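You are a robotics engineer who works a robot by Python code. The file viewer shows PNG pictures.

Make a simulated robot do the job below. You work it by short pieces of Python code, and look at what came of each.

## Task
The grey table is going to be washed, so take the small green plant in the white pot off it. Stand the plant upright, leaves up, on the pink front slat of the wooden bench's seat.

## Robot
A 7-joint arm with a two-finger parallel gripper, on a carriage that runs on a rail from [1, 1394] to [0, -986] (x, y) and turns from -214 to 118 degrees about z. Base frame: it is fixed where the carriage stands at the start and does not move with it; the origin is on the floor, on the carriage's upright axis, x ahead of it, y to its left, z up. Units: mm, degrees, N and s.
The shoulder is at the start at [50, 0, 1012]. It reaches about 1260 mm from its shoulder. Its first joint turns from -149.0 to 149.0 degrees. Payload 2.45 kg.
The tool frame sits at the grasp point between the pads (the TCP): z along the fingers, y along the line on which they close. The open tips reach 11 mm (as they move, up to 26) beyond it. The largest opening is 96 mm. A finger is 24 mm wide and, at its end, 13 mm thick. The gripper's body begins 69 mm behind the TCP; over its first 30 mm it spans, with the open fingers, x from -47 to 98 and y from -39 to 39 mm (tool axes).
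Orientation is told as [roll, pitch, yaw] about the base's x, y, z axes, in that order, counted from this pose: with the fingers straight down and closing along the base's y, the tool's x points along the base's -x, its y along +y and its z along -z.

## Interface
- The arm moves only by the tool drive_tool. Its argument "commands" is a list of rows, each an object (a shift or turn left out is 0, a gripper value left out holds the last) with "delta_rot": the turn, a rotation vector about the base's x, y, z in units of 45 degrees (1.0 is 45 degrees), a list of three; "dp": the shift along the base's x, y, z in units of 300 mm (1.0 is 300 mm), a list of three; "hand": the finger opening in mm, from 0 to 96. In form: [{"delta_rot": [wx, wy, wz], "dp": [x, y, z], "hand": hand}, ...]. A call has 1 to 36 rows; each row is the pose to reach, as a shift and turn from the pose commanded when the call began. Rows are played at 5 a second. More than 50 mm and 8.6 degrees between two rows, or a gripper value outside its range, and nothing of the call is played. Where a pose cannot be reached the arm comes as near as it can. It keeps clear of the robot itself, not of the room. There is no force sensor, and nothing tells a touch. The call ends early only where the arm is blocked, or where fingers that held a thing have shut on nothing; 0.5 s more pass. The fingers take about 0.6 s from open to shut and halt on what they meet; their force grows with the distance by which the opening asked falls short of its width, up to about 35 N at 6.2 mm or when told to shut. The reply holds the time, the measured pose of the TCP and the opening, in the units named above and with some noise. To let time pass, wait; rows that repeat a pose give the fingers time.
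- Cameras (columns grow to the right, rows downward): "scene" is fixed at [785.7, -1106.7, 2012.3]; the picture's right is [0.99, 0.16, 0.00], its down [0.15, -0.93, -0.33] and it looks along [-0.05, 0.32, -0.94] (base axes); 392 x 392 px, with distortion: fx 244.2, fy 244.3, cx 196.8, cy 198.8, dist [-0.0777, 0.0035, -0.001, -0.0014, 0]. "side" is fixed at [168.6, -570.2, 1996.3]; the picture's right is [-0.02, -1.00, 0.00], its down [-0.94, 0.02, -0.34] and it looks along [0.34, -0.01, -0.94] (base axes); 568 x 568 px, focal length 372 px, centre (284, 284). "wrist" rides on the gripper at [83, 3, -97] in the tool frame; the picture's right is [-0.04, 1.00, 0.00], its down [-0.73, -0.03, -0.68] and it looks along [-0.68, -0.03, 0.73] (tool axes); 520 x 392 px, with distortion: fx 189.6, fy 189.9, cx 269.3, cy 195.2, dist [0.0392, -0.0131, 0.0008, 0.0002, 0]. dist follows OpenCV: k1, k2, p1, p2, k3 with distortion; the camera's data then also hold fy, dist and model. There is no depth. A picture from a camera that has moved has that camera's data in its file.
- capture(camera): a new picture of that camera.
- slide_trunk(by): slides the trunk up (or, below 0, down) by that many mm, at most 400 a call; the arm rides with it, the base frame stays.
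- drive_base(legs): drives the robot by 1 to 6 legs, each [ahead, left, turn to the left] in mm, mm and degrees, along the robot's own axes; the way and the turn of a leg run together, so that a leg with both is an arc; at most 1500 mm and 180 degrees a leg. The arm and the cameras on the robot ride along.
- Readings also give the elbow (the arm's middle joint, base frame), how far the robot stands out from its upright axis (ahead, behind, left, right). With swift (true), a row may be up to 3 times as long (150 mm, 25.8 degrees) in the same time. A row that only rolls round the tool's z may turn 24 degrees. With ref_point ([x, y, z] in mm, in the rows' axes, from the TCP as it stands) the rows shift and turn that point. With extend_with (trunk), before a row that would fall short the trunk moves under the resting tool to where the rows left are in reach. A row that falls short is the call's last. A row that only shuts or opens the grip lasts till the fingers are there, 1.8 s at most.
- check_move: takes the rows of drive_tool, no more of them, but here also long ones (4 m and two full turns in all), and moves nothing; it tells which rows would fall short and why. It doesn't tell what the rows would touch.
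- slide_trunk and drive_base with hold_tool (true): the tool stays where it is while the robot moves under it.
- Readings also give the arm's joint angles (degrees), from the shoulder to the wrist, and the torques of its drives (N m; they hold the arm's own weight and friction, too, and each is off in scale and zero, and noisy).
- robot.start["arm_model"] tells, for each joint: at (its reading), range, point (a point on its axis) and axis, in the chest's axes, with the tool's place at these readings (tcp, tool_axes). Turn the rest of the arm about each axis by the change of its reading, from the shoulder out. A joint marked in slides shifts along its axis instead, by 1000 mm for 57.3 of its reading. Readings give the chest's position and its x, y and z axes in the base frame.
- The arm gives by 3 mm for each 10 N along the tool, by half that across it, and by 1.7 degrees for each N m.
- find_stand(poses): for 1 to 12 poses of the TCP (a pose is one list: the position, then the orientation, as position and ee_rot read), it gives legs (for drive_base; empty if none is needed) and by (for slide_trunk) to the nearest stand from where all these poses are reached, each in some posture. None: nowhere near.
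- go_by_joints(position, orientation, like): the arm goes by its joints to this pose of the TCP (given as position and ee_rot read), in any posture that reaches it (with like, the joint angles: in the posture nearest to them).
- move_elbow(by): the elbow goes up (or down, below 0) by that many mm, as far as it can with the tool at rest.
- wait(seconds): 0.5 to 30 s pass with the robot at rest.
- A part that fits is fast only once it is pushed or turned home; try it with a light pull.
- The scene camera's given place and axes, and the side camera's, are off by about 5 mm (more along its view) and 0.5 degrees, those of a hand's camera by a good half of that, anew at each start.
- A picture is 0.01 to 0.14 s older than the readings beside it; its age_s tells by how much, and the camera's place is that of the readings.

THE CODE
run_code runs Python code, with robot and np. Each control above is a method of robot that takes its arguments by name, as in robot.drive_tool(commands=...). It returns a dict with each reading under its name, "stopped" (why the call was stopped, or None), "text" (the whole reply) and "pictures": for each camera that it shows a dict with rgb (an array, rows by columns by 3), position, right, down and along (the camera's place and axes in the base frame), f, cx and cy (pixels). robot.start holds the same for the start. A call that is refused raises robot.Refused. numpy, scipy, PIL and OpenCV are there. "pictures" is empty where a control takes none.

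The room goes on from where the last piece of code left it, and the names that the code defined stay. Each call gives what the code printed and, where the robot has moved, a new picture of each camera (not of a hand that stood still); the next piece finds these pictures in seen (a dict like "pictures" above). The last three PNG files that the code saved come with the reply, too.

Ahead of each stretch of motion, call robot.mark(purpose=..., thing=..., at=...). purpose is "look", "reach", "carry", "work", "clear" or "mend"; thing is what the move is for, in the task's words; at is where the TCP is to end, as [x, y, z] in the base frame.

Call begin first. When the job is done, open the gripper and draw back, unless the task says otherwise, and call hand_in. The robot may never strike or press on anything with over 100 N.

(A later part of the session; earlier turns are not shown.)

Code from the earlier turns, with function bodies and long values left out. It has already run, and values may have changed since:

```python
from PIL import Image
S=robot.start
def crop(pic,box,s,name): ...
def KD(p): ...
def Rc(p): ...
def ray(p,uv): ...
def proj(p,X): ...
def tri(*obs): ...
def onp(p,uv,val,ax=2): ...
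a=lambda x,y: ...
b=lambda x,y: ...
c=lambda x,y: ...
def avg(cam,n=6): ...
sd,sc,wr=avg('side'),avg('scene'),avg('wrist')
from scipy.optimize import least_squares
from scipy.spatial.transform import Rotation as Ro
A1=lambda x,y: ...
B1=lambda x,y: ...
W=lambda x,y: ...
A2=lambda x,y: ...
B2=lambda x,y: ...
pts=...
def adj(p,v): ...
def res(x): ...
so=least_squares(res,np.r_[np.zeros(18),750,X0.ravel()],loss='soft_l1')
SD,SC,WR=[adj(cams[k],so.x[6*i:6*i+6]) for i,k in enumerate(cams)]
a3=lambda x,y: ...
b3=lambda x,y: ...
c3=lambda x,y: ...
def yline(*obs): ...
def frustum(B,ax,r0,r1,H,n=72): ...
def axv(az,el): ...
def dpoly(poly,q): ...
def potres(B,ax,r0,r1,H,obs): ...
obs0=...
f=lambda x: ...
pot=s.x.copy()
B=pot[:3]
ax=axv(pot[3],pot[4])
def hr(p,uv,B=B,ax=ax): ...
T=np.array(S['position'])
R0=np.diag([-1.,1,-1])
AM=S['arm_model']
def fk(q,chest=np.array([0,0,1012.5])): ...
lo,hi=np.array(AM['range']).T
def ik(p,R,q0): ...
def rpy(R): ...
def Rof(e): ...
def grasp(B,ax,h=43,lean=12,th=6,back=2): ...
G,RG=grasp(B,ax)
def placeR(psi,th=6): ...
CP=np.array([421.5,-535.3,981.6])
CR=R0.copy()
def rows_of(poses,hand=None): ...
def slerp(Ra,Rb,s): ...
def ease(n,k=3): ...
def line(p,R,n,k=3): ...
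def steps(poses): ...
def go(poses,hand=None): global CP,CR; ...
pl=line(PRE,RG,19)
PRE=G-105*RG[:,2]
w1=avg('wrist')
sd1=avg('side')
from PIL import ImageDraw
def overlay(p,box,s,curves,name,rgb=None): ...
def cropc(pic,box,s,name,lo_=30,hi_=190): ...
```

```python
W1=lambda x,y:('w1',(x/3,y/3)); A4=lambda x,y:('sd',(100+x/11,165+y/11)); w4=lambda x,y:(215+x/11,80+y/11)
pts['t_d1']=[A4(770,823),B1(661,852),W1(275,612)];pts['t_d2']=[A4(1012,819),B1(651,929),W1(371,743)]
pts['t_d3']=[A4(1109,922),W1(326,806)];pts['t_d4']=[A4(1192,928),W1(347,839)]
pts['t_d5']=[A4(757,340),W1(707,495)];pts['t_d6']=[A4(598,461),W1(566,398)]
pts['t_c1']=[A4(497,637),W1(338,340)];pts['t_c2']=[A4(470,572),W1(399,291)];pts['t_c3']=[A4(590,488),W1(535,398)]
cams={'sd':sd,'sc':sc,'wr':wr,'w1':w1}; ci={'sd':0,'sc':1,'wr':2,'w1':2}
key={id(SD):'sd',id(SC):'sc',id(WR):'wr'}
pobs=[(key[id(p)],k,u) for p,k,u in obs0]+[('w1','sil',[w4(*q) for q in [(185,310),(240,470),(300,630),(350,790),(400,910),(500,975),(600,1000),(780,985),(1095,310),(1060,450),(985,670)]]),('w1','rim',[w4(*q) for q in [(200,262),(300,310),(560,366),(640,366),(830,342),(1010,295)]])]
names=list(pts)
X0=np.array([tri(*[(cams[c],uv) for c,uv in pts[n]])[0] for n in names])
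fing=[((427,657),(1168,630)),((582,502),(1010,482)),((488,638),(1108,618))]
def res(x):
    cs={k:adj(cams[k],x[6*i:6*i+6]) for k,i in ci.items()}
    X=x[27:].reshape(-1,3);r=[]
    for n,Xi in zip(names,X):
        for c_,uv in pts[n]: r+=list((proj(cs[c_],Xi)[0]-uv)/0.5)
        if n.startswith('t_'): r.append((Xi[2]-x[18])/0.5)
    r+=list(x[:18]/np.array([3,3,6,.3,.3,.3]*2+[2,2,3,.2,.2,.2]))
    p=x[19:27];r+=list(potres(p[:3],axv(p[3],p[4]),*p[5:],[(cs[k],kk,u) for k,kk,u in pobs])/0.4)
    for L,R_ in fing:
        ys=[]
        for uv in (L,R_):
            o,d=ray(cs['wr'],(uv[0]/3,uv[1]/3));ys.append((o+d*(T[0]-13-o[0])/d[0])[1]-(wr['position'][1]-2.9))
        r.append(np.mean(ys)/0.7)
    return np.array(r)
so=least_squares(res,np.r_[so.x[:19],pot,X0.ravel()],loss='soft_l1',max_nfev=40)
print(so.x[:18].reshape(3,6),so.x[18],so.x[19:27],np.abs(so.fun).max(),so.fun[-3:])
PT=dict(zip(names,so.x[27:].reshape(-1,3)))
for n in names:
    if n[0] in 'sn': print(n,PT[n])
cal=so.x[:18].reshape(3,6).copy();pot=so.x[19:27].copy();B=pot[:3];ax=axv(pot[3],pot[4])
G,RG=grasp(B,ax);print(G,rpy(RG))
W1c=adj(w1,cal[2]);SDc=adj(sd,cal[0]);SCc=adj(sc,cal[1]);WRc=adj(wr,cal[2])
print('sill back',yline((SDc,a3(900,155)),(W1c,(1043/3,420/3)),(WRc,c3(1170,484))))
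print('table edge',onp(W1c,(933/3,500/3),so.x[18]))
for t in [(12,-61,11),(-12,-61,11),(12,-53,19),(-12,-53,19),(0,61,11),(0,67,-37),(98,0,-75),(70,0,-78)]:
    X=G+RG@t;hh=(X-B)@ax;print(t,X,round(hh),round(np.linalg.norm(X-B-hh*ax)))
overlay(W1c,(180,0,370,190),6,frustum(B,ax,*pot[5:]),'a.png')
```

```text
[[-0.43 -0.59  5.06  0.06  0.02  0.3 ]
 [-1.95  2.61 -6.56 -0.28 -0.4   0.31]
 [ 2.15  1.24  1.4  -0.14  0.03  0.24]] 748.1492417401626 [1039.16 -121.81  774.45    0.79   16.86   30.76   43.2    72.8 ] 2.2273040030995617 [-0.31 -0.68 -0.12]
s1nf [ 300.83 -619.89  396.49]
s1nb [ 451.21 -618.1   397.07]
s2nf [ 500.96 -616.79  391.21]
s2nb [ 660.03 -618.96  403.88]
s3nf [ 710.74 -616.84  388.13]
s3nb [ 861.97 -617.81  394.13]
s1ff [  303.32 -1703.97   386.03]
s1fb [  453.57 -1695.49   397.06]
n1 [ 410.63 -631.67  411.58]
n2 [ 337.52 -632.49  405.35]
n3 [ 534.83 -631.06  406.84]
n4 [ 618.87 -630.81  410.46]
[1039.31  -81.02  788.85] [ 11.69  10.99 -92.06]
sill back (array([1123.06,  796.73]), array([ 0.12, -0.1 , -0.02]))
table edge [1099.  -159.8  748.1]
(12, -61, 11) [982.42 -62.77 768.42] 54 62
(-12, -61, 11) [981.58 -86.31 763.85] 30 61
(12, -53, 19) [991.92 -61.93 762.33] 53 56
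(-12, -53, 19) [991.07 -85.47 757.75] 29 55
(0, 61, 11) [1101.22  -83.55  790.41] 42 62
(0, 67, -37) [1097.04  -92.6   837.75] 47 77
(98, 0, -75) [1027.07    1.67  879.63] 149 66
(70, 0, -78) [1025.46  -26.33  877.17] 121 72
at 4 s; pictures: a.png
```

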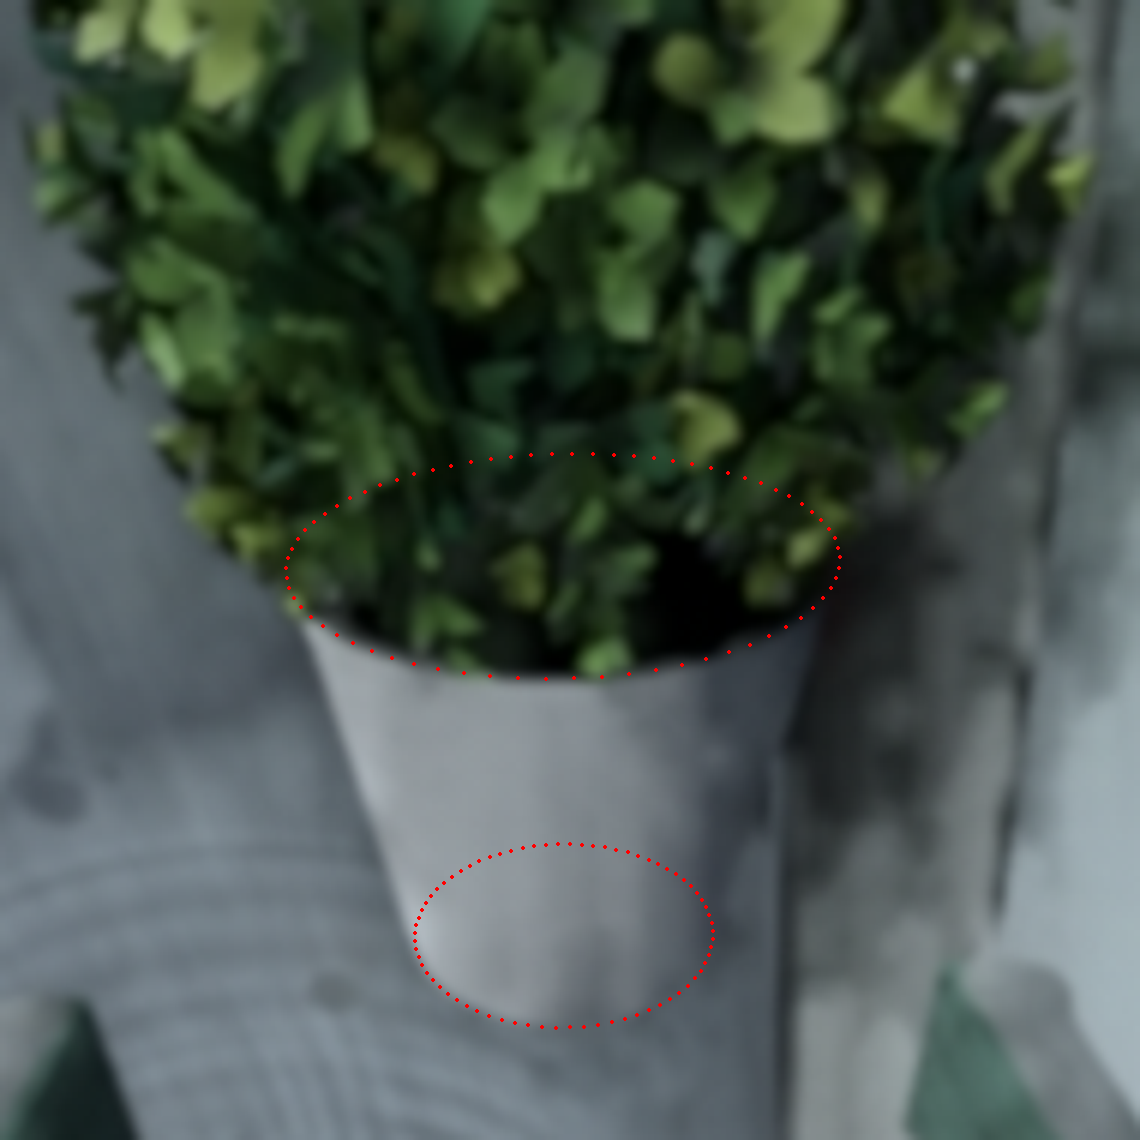

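```python
robot.mark(purpose='reach',thing='small green plant in the white pot',at=G.round(0).tolist())
Gc=G+np.array([0.5,0,0.8])
d=Gc-CP;dz=(d@RG[:,2])*RG[:,2];dl=d-dz
pl=[(CP+dz*s+dl*min(1,s*2.2),slerp(CR,RG,min(1,s*2.2))) for s in ease(7,2)]
r=go(pl,96)
w2=adj(avg('wrist'),cal[2])
overlay(w2,(0,0,520,392),3,frustum(B,ax,*pot[5:]),'a.png')
crop(avg('scene'),(236,62,296,132),15,'b.png')
```

```text
time: 6.2
position: [1039.5, -80.7, 788.6]
ee_rot: [11.8, 11.1, -92.0]
finger_gap: 95.8
joint angles: [7.2, 89.1, 14.7, 13.5, 12.1, -78.4, 84.5]
joint torques: [0.67, 21.62, -0.97, -0.65, 0.34, 0.22, 0.27]
elbow: [896.0, -105.4, 994.9]
joints allow a turn about the tool's z of: [80.0, -250.0]
trunk travel left (down, up): [-517.0, 193.0]
robot x, y, heading: [0.5, -0.4, -0.4]
stands out: [1101.0, 267.0, 1604.0, 1196.0]
chest position: [0.3, -1.2, 1012.7]
chest axes: [[1.0, 0.0, 0.0], [0.0, 1.0, 0.0], [0.0, 0.0, 1.0]]
at 6 s; pictures: scene, wrist, side, a.png, b.png
```

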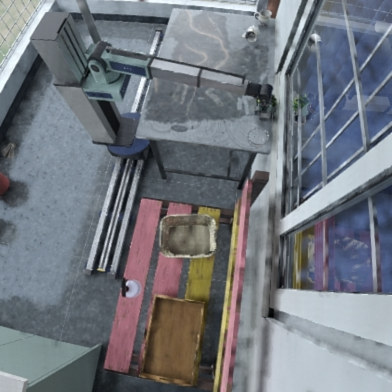

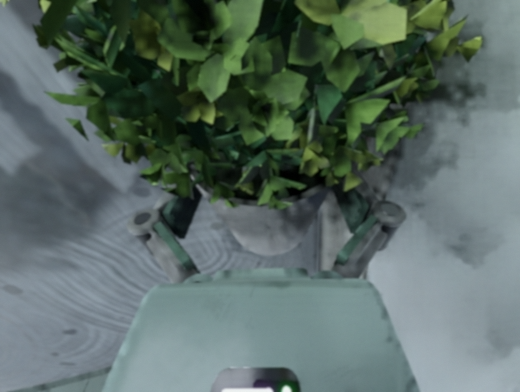

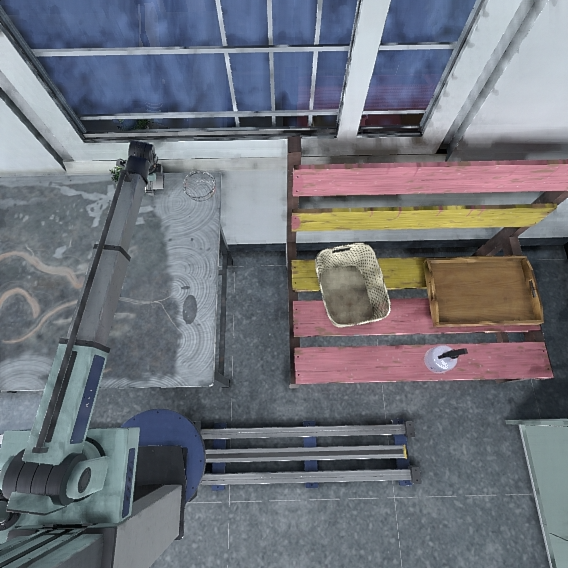

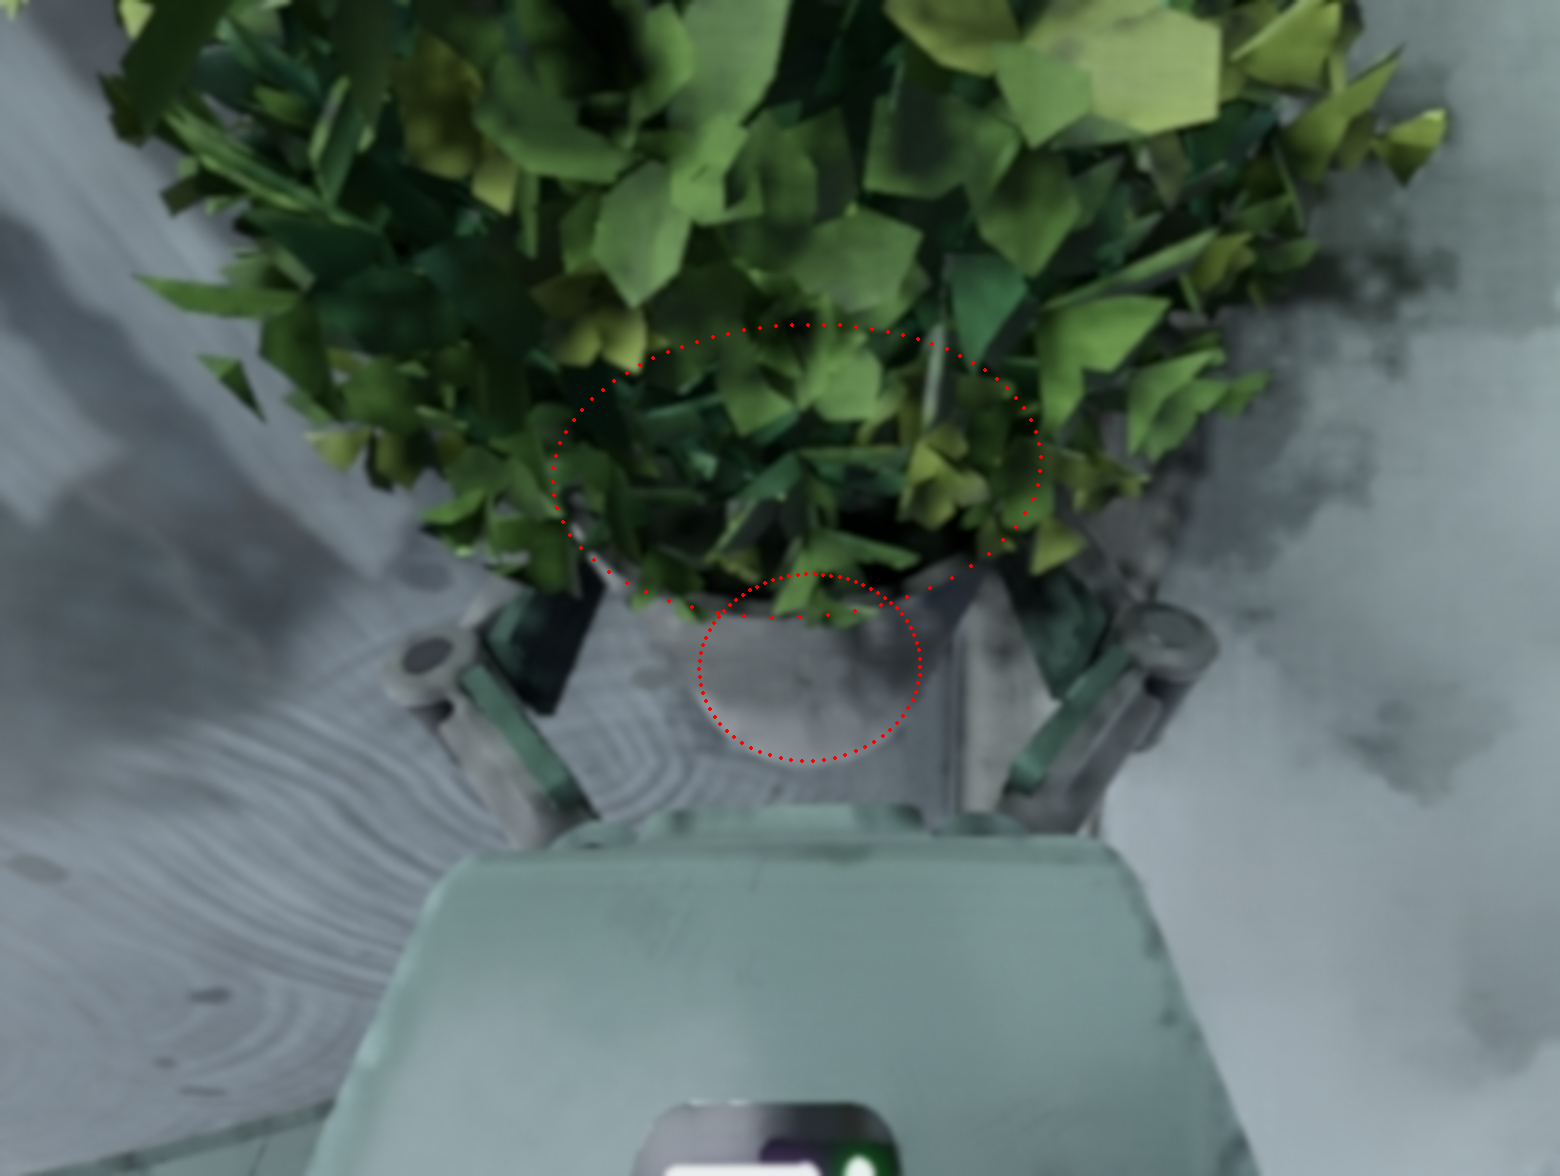

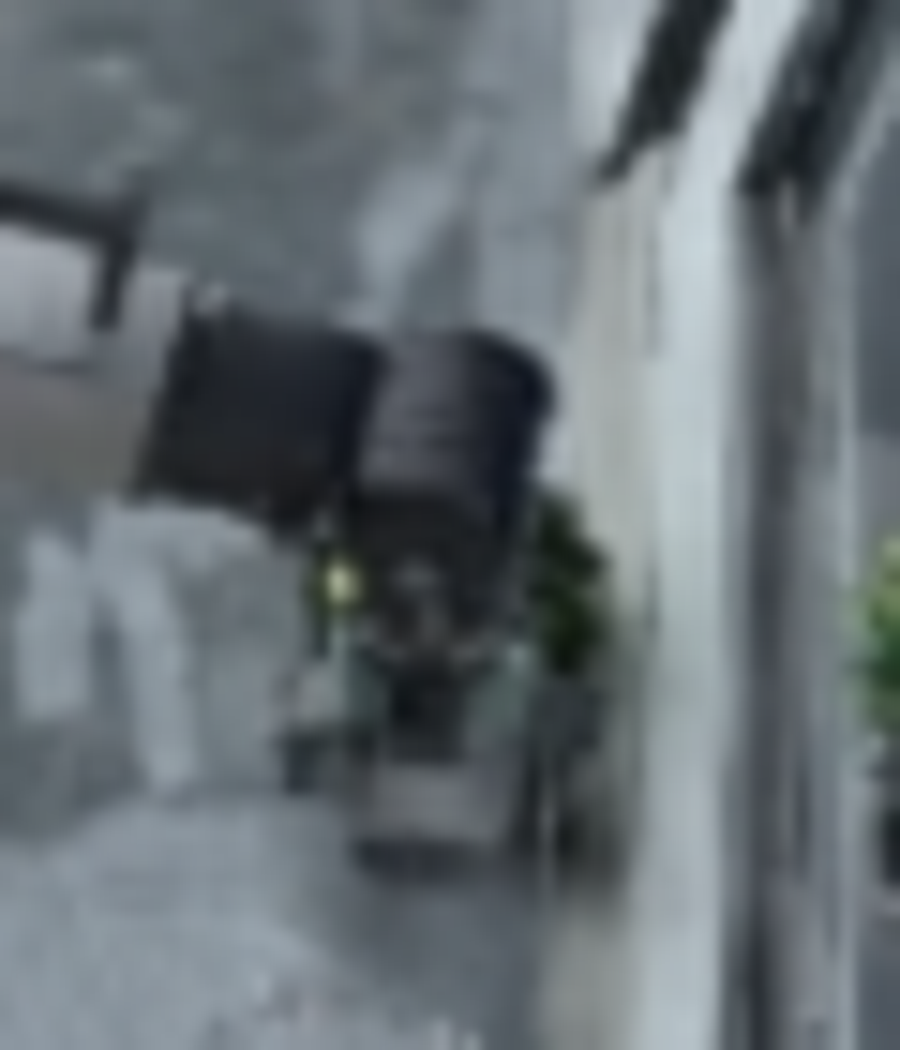

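```python
r=go([(CP,CR)],66)
w3=adj(avg('wrist'),cal[2])
overlay(w3,(0,0,520,392),3,frustum(B,ax,*pot[5:]),'a.png')
```

```text
time: 6.9
position: [1039.9, -79.2, 791.1]
ee_rot: [11.9, 11.1, -92.0]
finger_gap: 78.1
joint angles: [7.2, 89.2, 14.7, 13.5, 12.1, -78.4, 84.5]
joint torques: [0.87, 20.21, -1.85, -1.05, 0.27, 0.05, 0.26]
elbow: [894.7, -108.1, 998.3]
joints allow a turn about the tool's z of: [80.0, -250.0]
trunk travel left (down, up): [-517.0, 193.0]
robot x, y, heading: [0.5, -0.4, -0.4]
stands out: [1093.0, 267.0, 1604.0, 1196.0]
chest position: [0.2, -1.2, 1012.7]
chest axes: [[1.0, 0.0, 0.0002], [0.0, 1.0, 0.0], [-0.0002, 0.0, 1.0]]
at 7 s; pictures: scene, wrist, side, a.png
```

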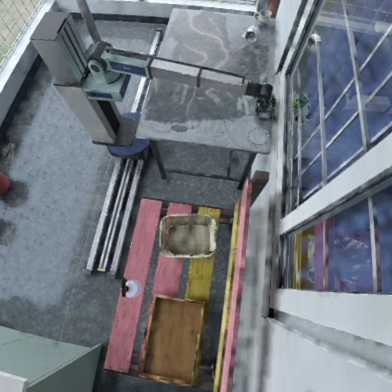

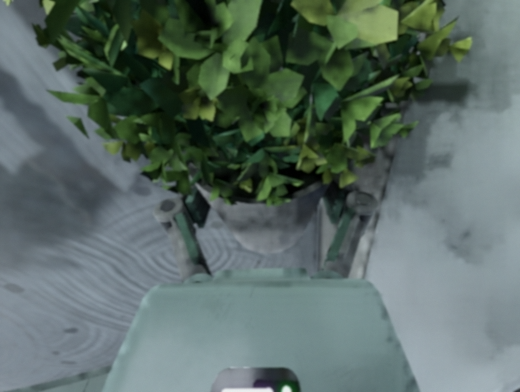

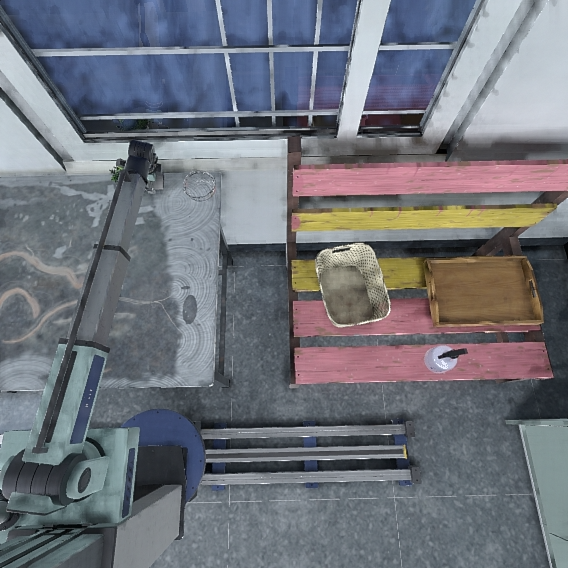

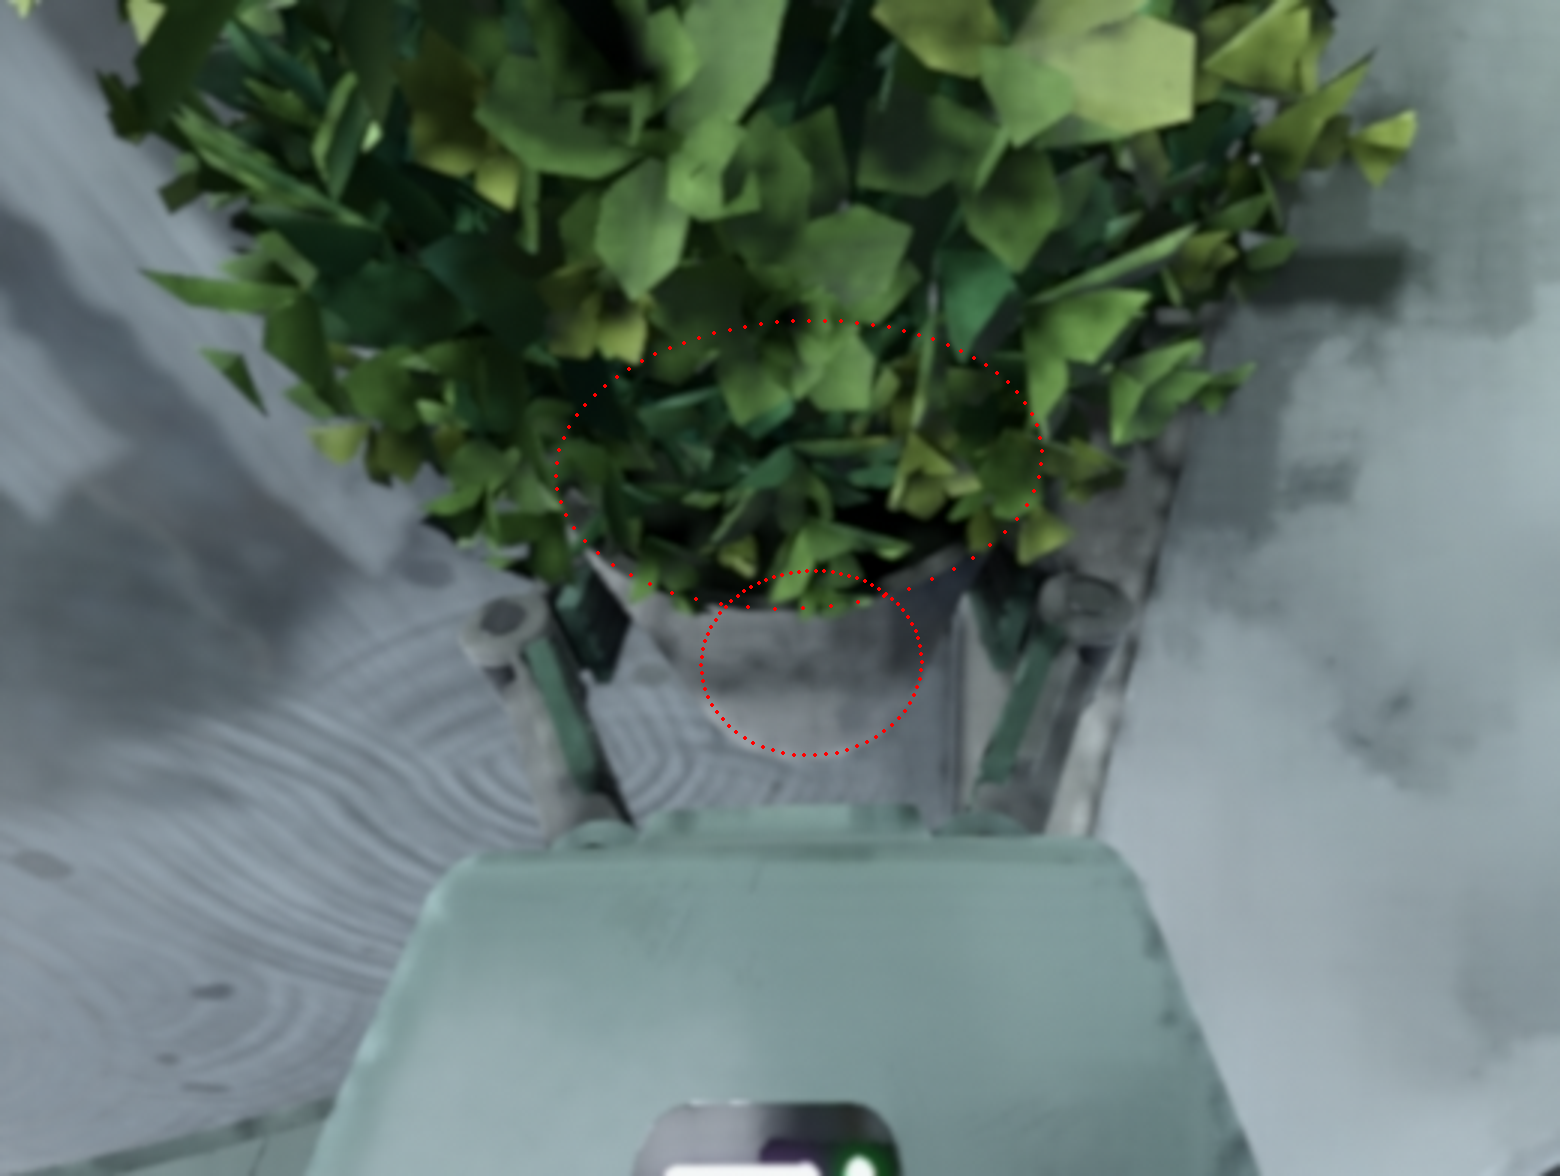

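```python
Tm=np.array(r['position']);Rm=Rof(r['ee_rot'])
Bt=Rm.T@(B-Tm);axt=Rm.T@ax;print(Bt,axt)
PL=np.array([376,-800,442.])
robot.mark(purpose='carry',thing='small green plant in the white pot',at=PL.tolist())
def bez(Ps,n,k=3):
    from math import comb
    Ps=np.array(Ps,float);m=len(Ps)-1;t=np.linspace(0,1,600)
    C=sum(comb(m,i)*((1-t)**(m-i)*t**i)[:,None]*Ps[i] for i in range(m+1))
    L=np.r_[0,np.cumsum(np.linalg.norm(np.diff(C,axis=0),axis=1))];ss=ease(n,k)
    return [np.array([np.interp(s*L[-1],L,C[:,j]) for j in range(3)]) for s in ss],ss
ps,ss=bez([CP,CP+[-12,-8,65],CP+[-75,-40,100]],7,2)
r=go([(p,CR) for p in ps])
w4p=adj(avg('wrist'),cal[2])
def held(r):
    Tm=np.array(r['position']);Rm=Rof(r['ee_rot']);return Tm+Rm@Bt,Rm@axt
overlay(w4p,(0,0,520,392),3,frustum(*held(r),*pot[5:]),'a.png')
# plan the carry and test its clearances
def Rup(psi):
    Rb=placeR(psi);v=Rb@axt;w=np.cross(v,[0,0,1.]);return Ro.from_rotvec(w/np.linalg.norm(w)*np.arccos(v[2])).as_matrix()@Rb
RP=Rup(-10)
UP=PL+[0,0,55]
ps,ss=bez([CP,[780,-270,985],[450,-720,960],[376,-800,790],UP],30,3)
sm=lambda u:(lambda v:v*v*(3-2*v))(np.clip(u,0,1))
carry=[(p,slerp(CR,RP,0.5*sm(s/0.72)+0.5*min(1,s/0.72))) for p,s in zip(ps,ss)]
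print(steps(carry))
boxes={'table':([270,-340,0],[1100,1300,750]),'dish':([935,-330,745],[1070,-200,805]),'basket':([490,-1000,390],[860,-700,570]),'back':([900,-1750,390],[1100,-590,950]),'seat':([298,-1710,0],[900,-595,402]),'spray':([310,-1300,390],[450,-1140,640])}
def dbox(X,bx): return np.linalg.norm(np.maximum(0,np.maximum(np.array(bx[0])-X,X-np.array(bx[1]))),axis=-1).min()
def clear(poses,q):
    for p,R in poses:
        q,e=ik(p,R,q);_,_,J=fk(q);u=np.linspace(0,1,60)[:,None]
        arm=J[1]+(J[5]-J[1])*u;hand=J[5]+(p-J[5])*u;pl_=p+R@Bt+u*170*(R@axt)
        print(p.round(),q.round(),round(e,1),[min((round(dbox(X,bx)),k) for k,bx in boxes.items()) for X in (arm,hand,pl_)])
clear(carry+[(PL,RP)],np.array(r['joint angles']))
print(robot.check_move(commands=rows_of(carry+[(PL,RP),(PL-90*RP[:,2],RP)]))['text'])
```

```text
[-45.02  -0.95   8.11] [ 0.99  0.   -0.1 ]
time: 8.8
position: [965.0, -120.1, 889.6]
ee_rot: [11.8, 11.0, -92.0]
finger_gap: 78.1
joint angles: [10.3, 95.5, 12.8, 11.7, 12.4, -85.3, 82.7]
joint torques: [1.03, 21.35, 2.87, 1.94, 0.28, 0.11, 0.25]
elbow: [819.6, -143.1, 1086.2]
joints allow a turn about the tool's z of: [90.0, -250.0]
trunk travel left (down, up): [-517.0, 193.0]
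robot x, y, heading: [0.5, -0.4, -0.4]
stands out: [1018.0, 267.0, 1604.0, 1196.0]
chest position: [0.4, -1.2, 1012.6]
chest axes: [[1.0, 0.0, -0.0002], [0.0, 1.0, 0.0], [0.0002, 0.0, 1.0]]
(np.float64(42.996303361070105), np.float64(6.994459059794139))
[ 957. -127.  894.] [ 11.  96.  13.  12.  13. -85.  83.] 0.0 [(284, 'table'), (114, 'dish'), (78, 'dish')]
[ 942. -141.  901.] [ 12.  96.  12.  11.  14. -85.  83.] 0.0 [(285, 'table'), (112, 'dish'), (80, 'dish')]
[ 919. -162.  909.] [ 14.  97.  12.  10.  16. -85.  83.] 0.0 [(288, 'table'), (112, 'dish'), (88, 'dish')]
[ 889. -191.  919.] [ 17.  97.  11.  10.  18. -84.  83.] 0.0 [(290, 'table'), (123, 'dish'), (106, 'dish')]
[ 859. -221.  926.] [ 21.  98.  10.   9.  22. -83.  83.] 0.0 [(292, 'table'), (143, 'dish'), (128, 'dish')]
[ 830. -252.  932.] [ 24.  98.   9.   8.  25. -81.  83.] 0.0 [(293, 'table'), (165, 'dish'), (151, 'dish')]
[ 801. -284.  936.] [ 28.  98.   9.   7.  30. -79.  83.] 0.0 [(293, 'table'), (186, 'table'), (158, 'table')]
[ 773. -316.  938.] [ 32.  97.   8.   7.  34. -78.  83.] 0.0 [(293, 'table'), (188, 'table'), (158, 'table')]
[ 745. -349.  939.] [ 36.  97.   7.   6.  39. -76.  83.] 0.0 [(292, 'table'), (189, 'table'), (161, 'table')]
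[ 717. -381.  938.] [ 41.  96.   7.   6.  44. -74.  82.] 0.0 [(289, 'table'), (192, 'table'), (168, 'table')]
[ 689. -414.  935.] [ 45.  95.   7.   5.  49. -72.  82.] 0.0 [(285, 'table'), (200, 'table'), (179, 'table')]
[ 662. -447.  932.] [ 49.  93.   6.   5.  54. -71.  82.] 0.0 [(279, 'table'), (211, 'table'), (192, 'table')]
[ 635. -480.  926.] [ 53.  91.   6.   5.  59. -69.  81.] 0.0 [(271, 'table'), (225, 'table'), (208, 'table')]
[ 608. -513.  919.] [ 56.  89.   6.   5.  64. -68.  81.] 0.0 [(259, 'table'), (242, 'table'), (227, 'table')]
[ 581. -546.  909.] [ 60.  88.   6.   5.  69. -67.  80.] 0.0 [(246, 'table'), (260, 'table'), (246, 'table')]
[ 555. -578.  898.] [ 63.  85.   6.   5.  74. -66.  80.] 0.0 [(234, 'table'), (280, 'table'), (268, 'table')]
[ 530. -609.  884.] [ 66.  83.   7.   5.  78. -65.  79.] 0.0 [(224, 'table'), (301, 'table'), (281, 'basket')]
[ 505. -640.  867.] [ 69.  81.   7.   6.  82. -65.  79.] 0.0 [(215, 'table'), (303, 'basket'), (257, 'basket')]
[ 482. -670.  846.] [ 71.  79.   7.   6.  85. -64.  78.] 0.0 [(208, 'table'), (278, 'basket'), (232, 'basket')]
[ 460. -698.  822.] [ 74.  77.   8.   7.  88. -64.  77.] 0.0 [(202, 'table'), (254, 'basket'), (208, 'basket')]
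[ 439. -723.  794.] [ 76.  75.   8.   7.  91. -65.  76.] 0.0 [(197, 'table'), (230, 'basket'), (185, 'basket')]
[ 421. -745.  762.] [ 77.  73.   9.   8.  91. -67.  73.] 0.0 [(195, 'table'), (204, 'basket'), (160, 'basket')]
[ 406. -763.  726.] [ 79.  70.  10.   9.  92. -68.  71.] 0.0 [(192, 'table'), (177, 'basket'), (136, 'basket')]
[ 395. -778.  687.] [ 80.  68.  11.  10.  92. -69.  69.] 0.0 [(188, 'table'), (151, 'basket'), (116, 'basket')]
[ 386. -788.  646.] [ 81.  66.  11.  10.  93. -70.  66.] 0.0 [(183, 'table'), (129, 'basket'), (105, 'basket')]
[ 381. -794.  604.] [ 81.  63.  12.  11.  93. -70.  64.] 0.0 [(178, 'table'), (114, 'basket'), (106, 'basket')]
[ 378. -798.  561.] [ 81.  61.  13.  12.  94. -71.  61.] 0.0 [(174, 'table'), (112, 'basket'), (109, 'basket')]
[ 376. -800.  529.] [ 81.  59.  13.  12.  95. -71.  59.] 0.0 [(171, 'table'), (114, 'basket'), (82, 'seat')]
[ 376. -800.  508.] [ 82.  58.  13.  12.  95. -71.  58.] 0.0 [(170, 'table'), (106, 'seat'), (60, 'seat')]
[ 376. -800.  497.] [ 82.  57.  14.  12.  95. -71.  57.] 0.0 [(169, 'table'), (95, 'seat'), (49, 'seat')]
[ 376. -800.  442.] [ 82.  55.  14.  13.  96. -72.  55.] 0.0 [(148, 'seat'), (40, 'seat'), (0, 'seat')]
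every row is in reach
at 9 s; pictures: scene, wrist, side, a.png
```

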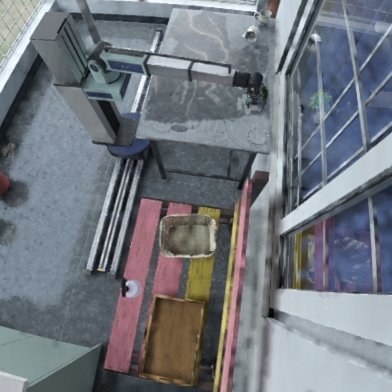

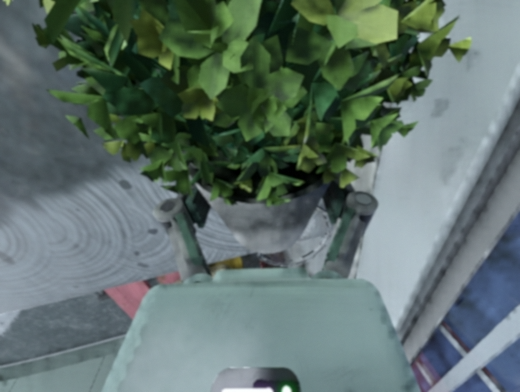

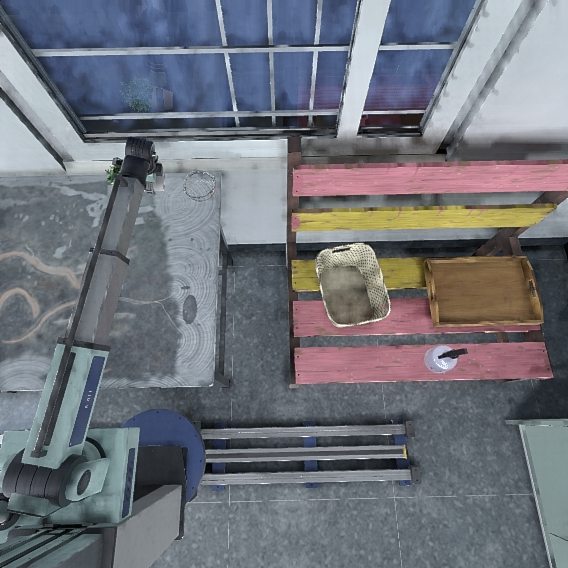

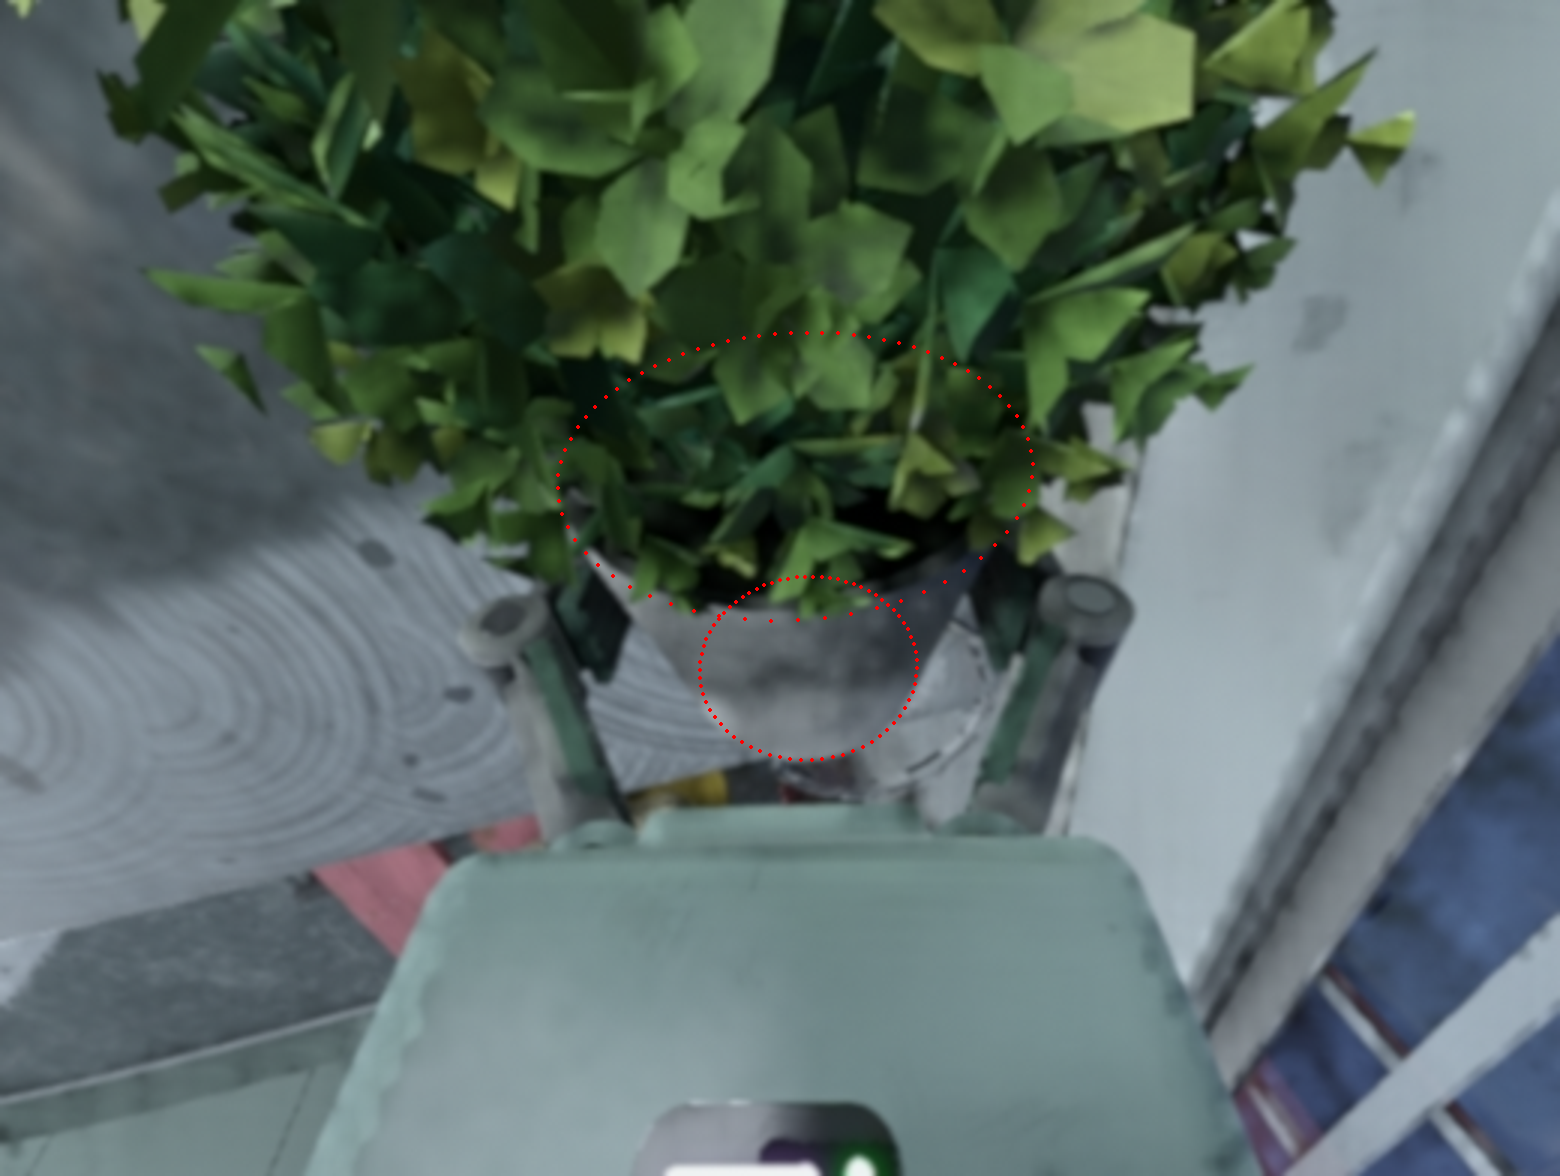

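```python
Bc=Rc(w3).T@(B-w3['position']);axc=Rc(w3).T@ax
UP=np.array([368,-800,503.])
robot.mark(purpose='carry',thing='small green plant in the white pot',at=[368,-800,447])
ps,ss=bez([CP,[780,-270,970],[450,-720,940],[368,-800,780],UP],28,3)
carry=[(p,slerp(CR,RP,0.5*sm(s/0.75)+0.5*min(1,s/0.75))) for p,s in zip(ps,ss)]
print(steps(carry))
r=go(carry)
w5r=avg('wrist',10);w5=adj(w5r,cal[2]);sd5=adj(avg('side'),cal[0]);sc5=adj(avg('scene'),cal[1])
heldc=lambda w:(w['position']+Rc(w)@Bc,Rc(w)@axc)
print(heldc(w5))
overlay(w5,(0,0,520,392),3,frustum(*heldc(w5),*pot[5:]),'a.png')
crop(sd5,(280,290,480,440),7,'b.png')
crop(sc5,(90,185,230,305),9,'c.png')
```

```text
(np.float64(45.85330432244765), np.float64(7.248212606369617))
time: 14.8
position: [368.2, -800.7, 502.4]
ee_rot: [0.0, 84.2, 169.9]
finger_gap: 78.1
joint angles: [82.1, 57.6, 13.4, 12.5, 94.7, -71.8, 57.7]
joint torques: [1.53, 19.01, -20.11, -15.9, 1.13, -0.77, 0.37]
elbow: [144.4, -679.6, 580.6]
joints allow a turn about the tool's z of: [110.0, -230.0]
trunk travel left (down, up): [-517.0, 193.0]
robot x, y, heading: [0.5, -0.4, -0.4]
stands out: [396.0, 267.0, 1604.0, 1196.0]
chest position: [0.3, -1.3, 1012.7]
chest axes: [[1.0, 0.0, -0.0001], [0.0, 1.0, 0.0001], [0.0001, -0.0001, 1.0]]
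(array([ 371.12, -803.15,  459.54]), array([-0., -0.,  1.]))
at 15 s; pictures: scene, wrist, side, a.png, b.png, c.png
```

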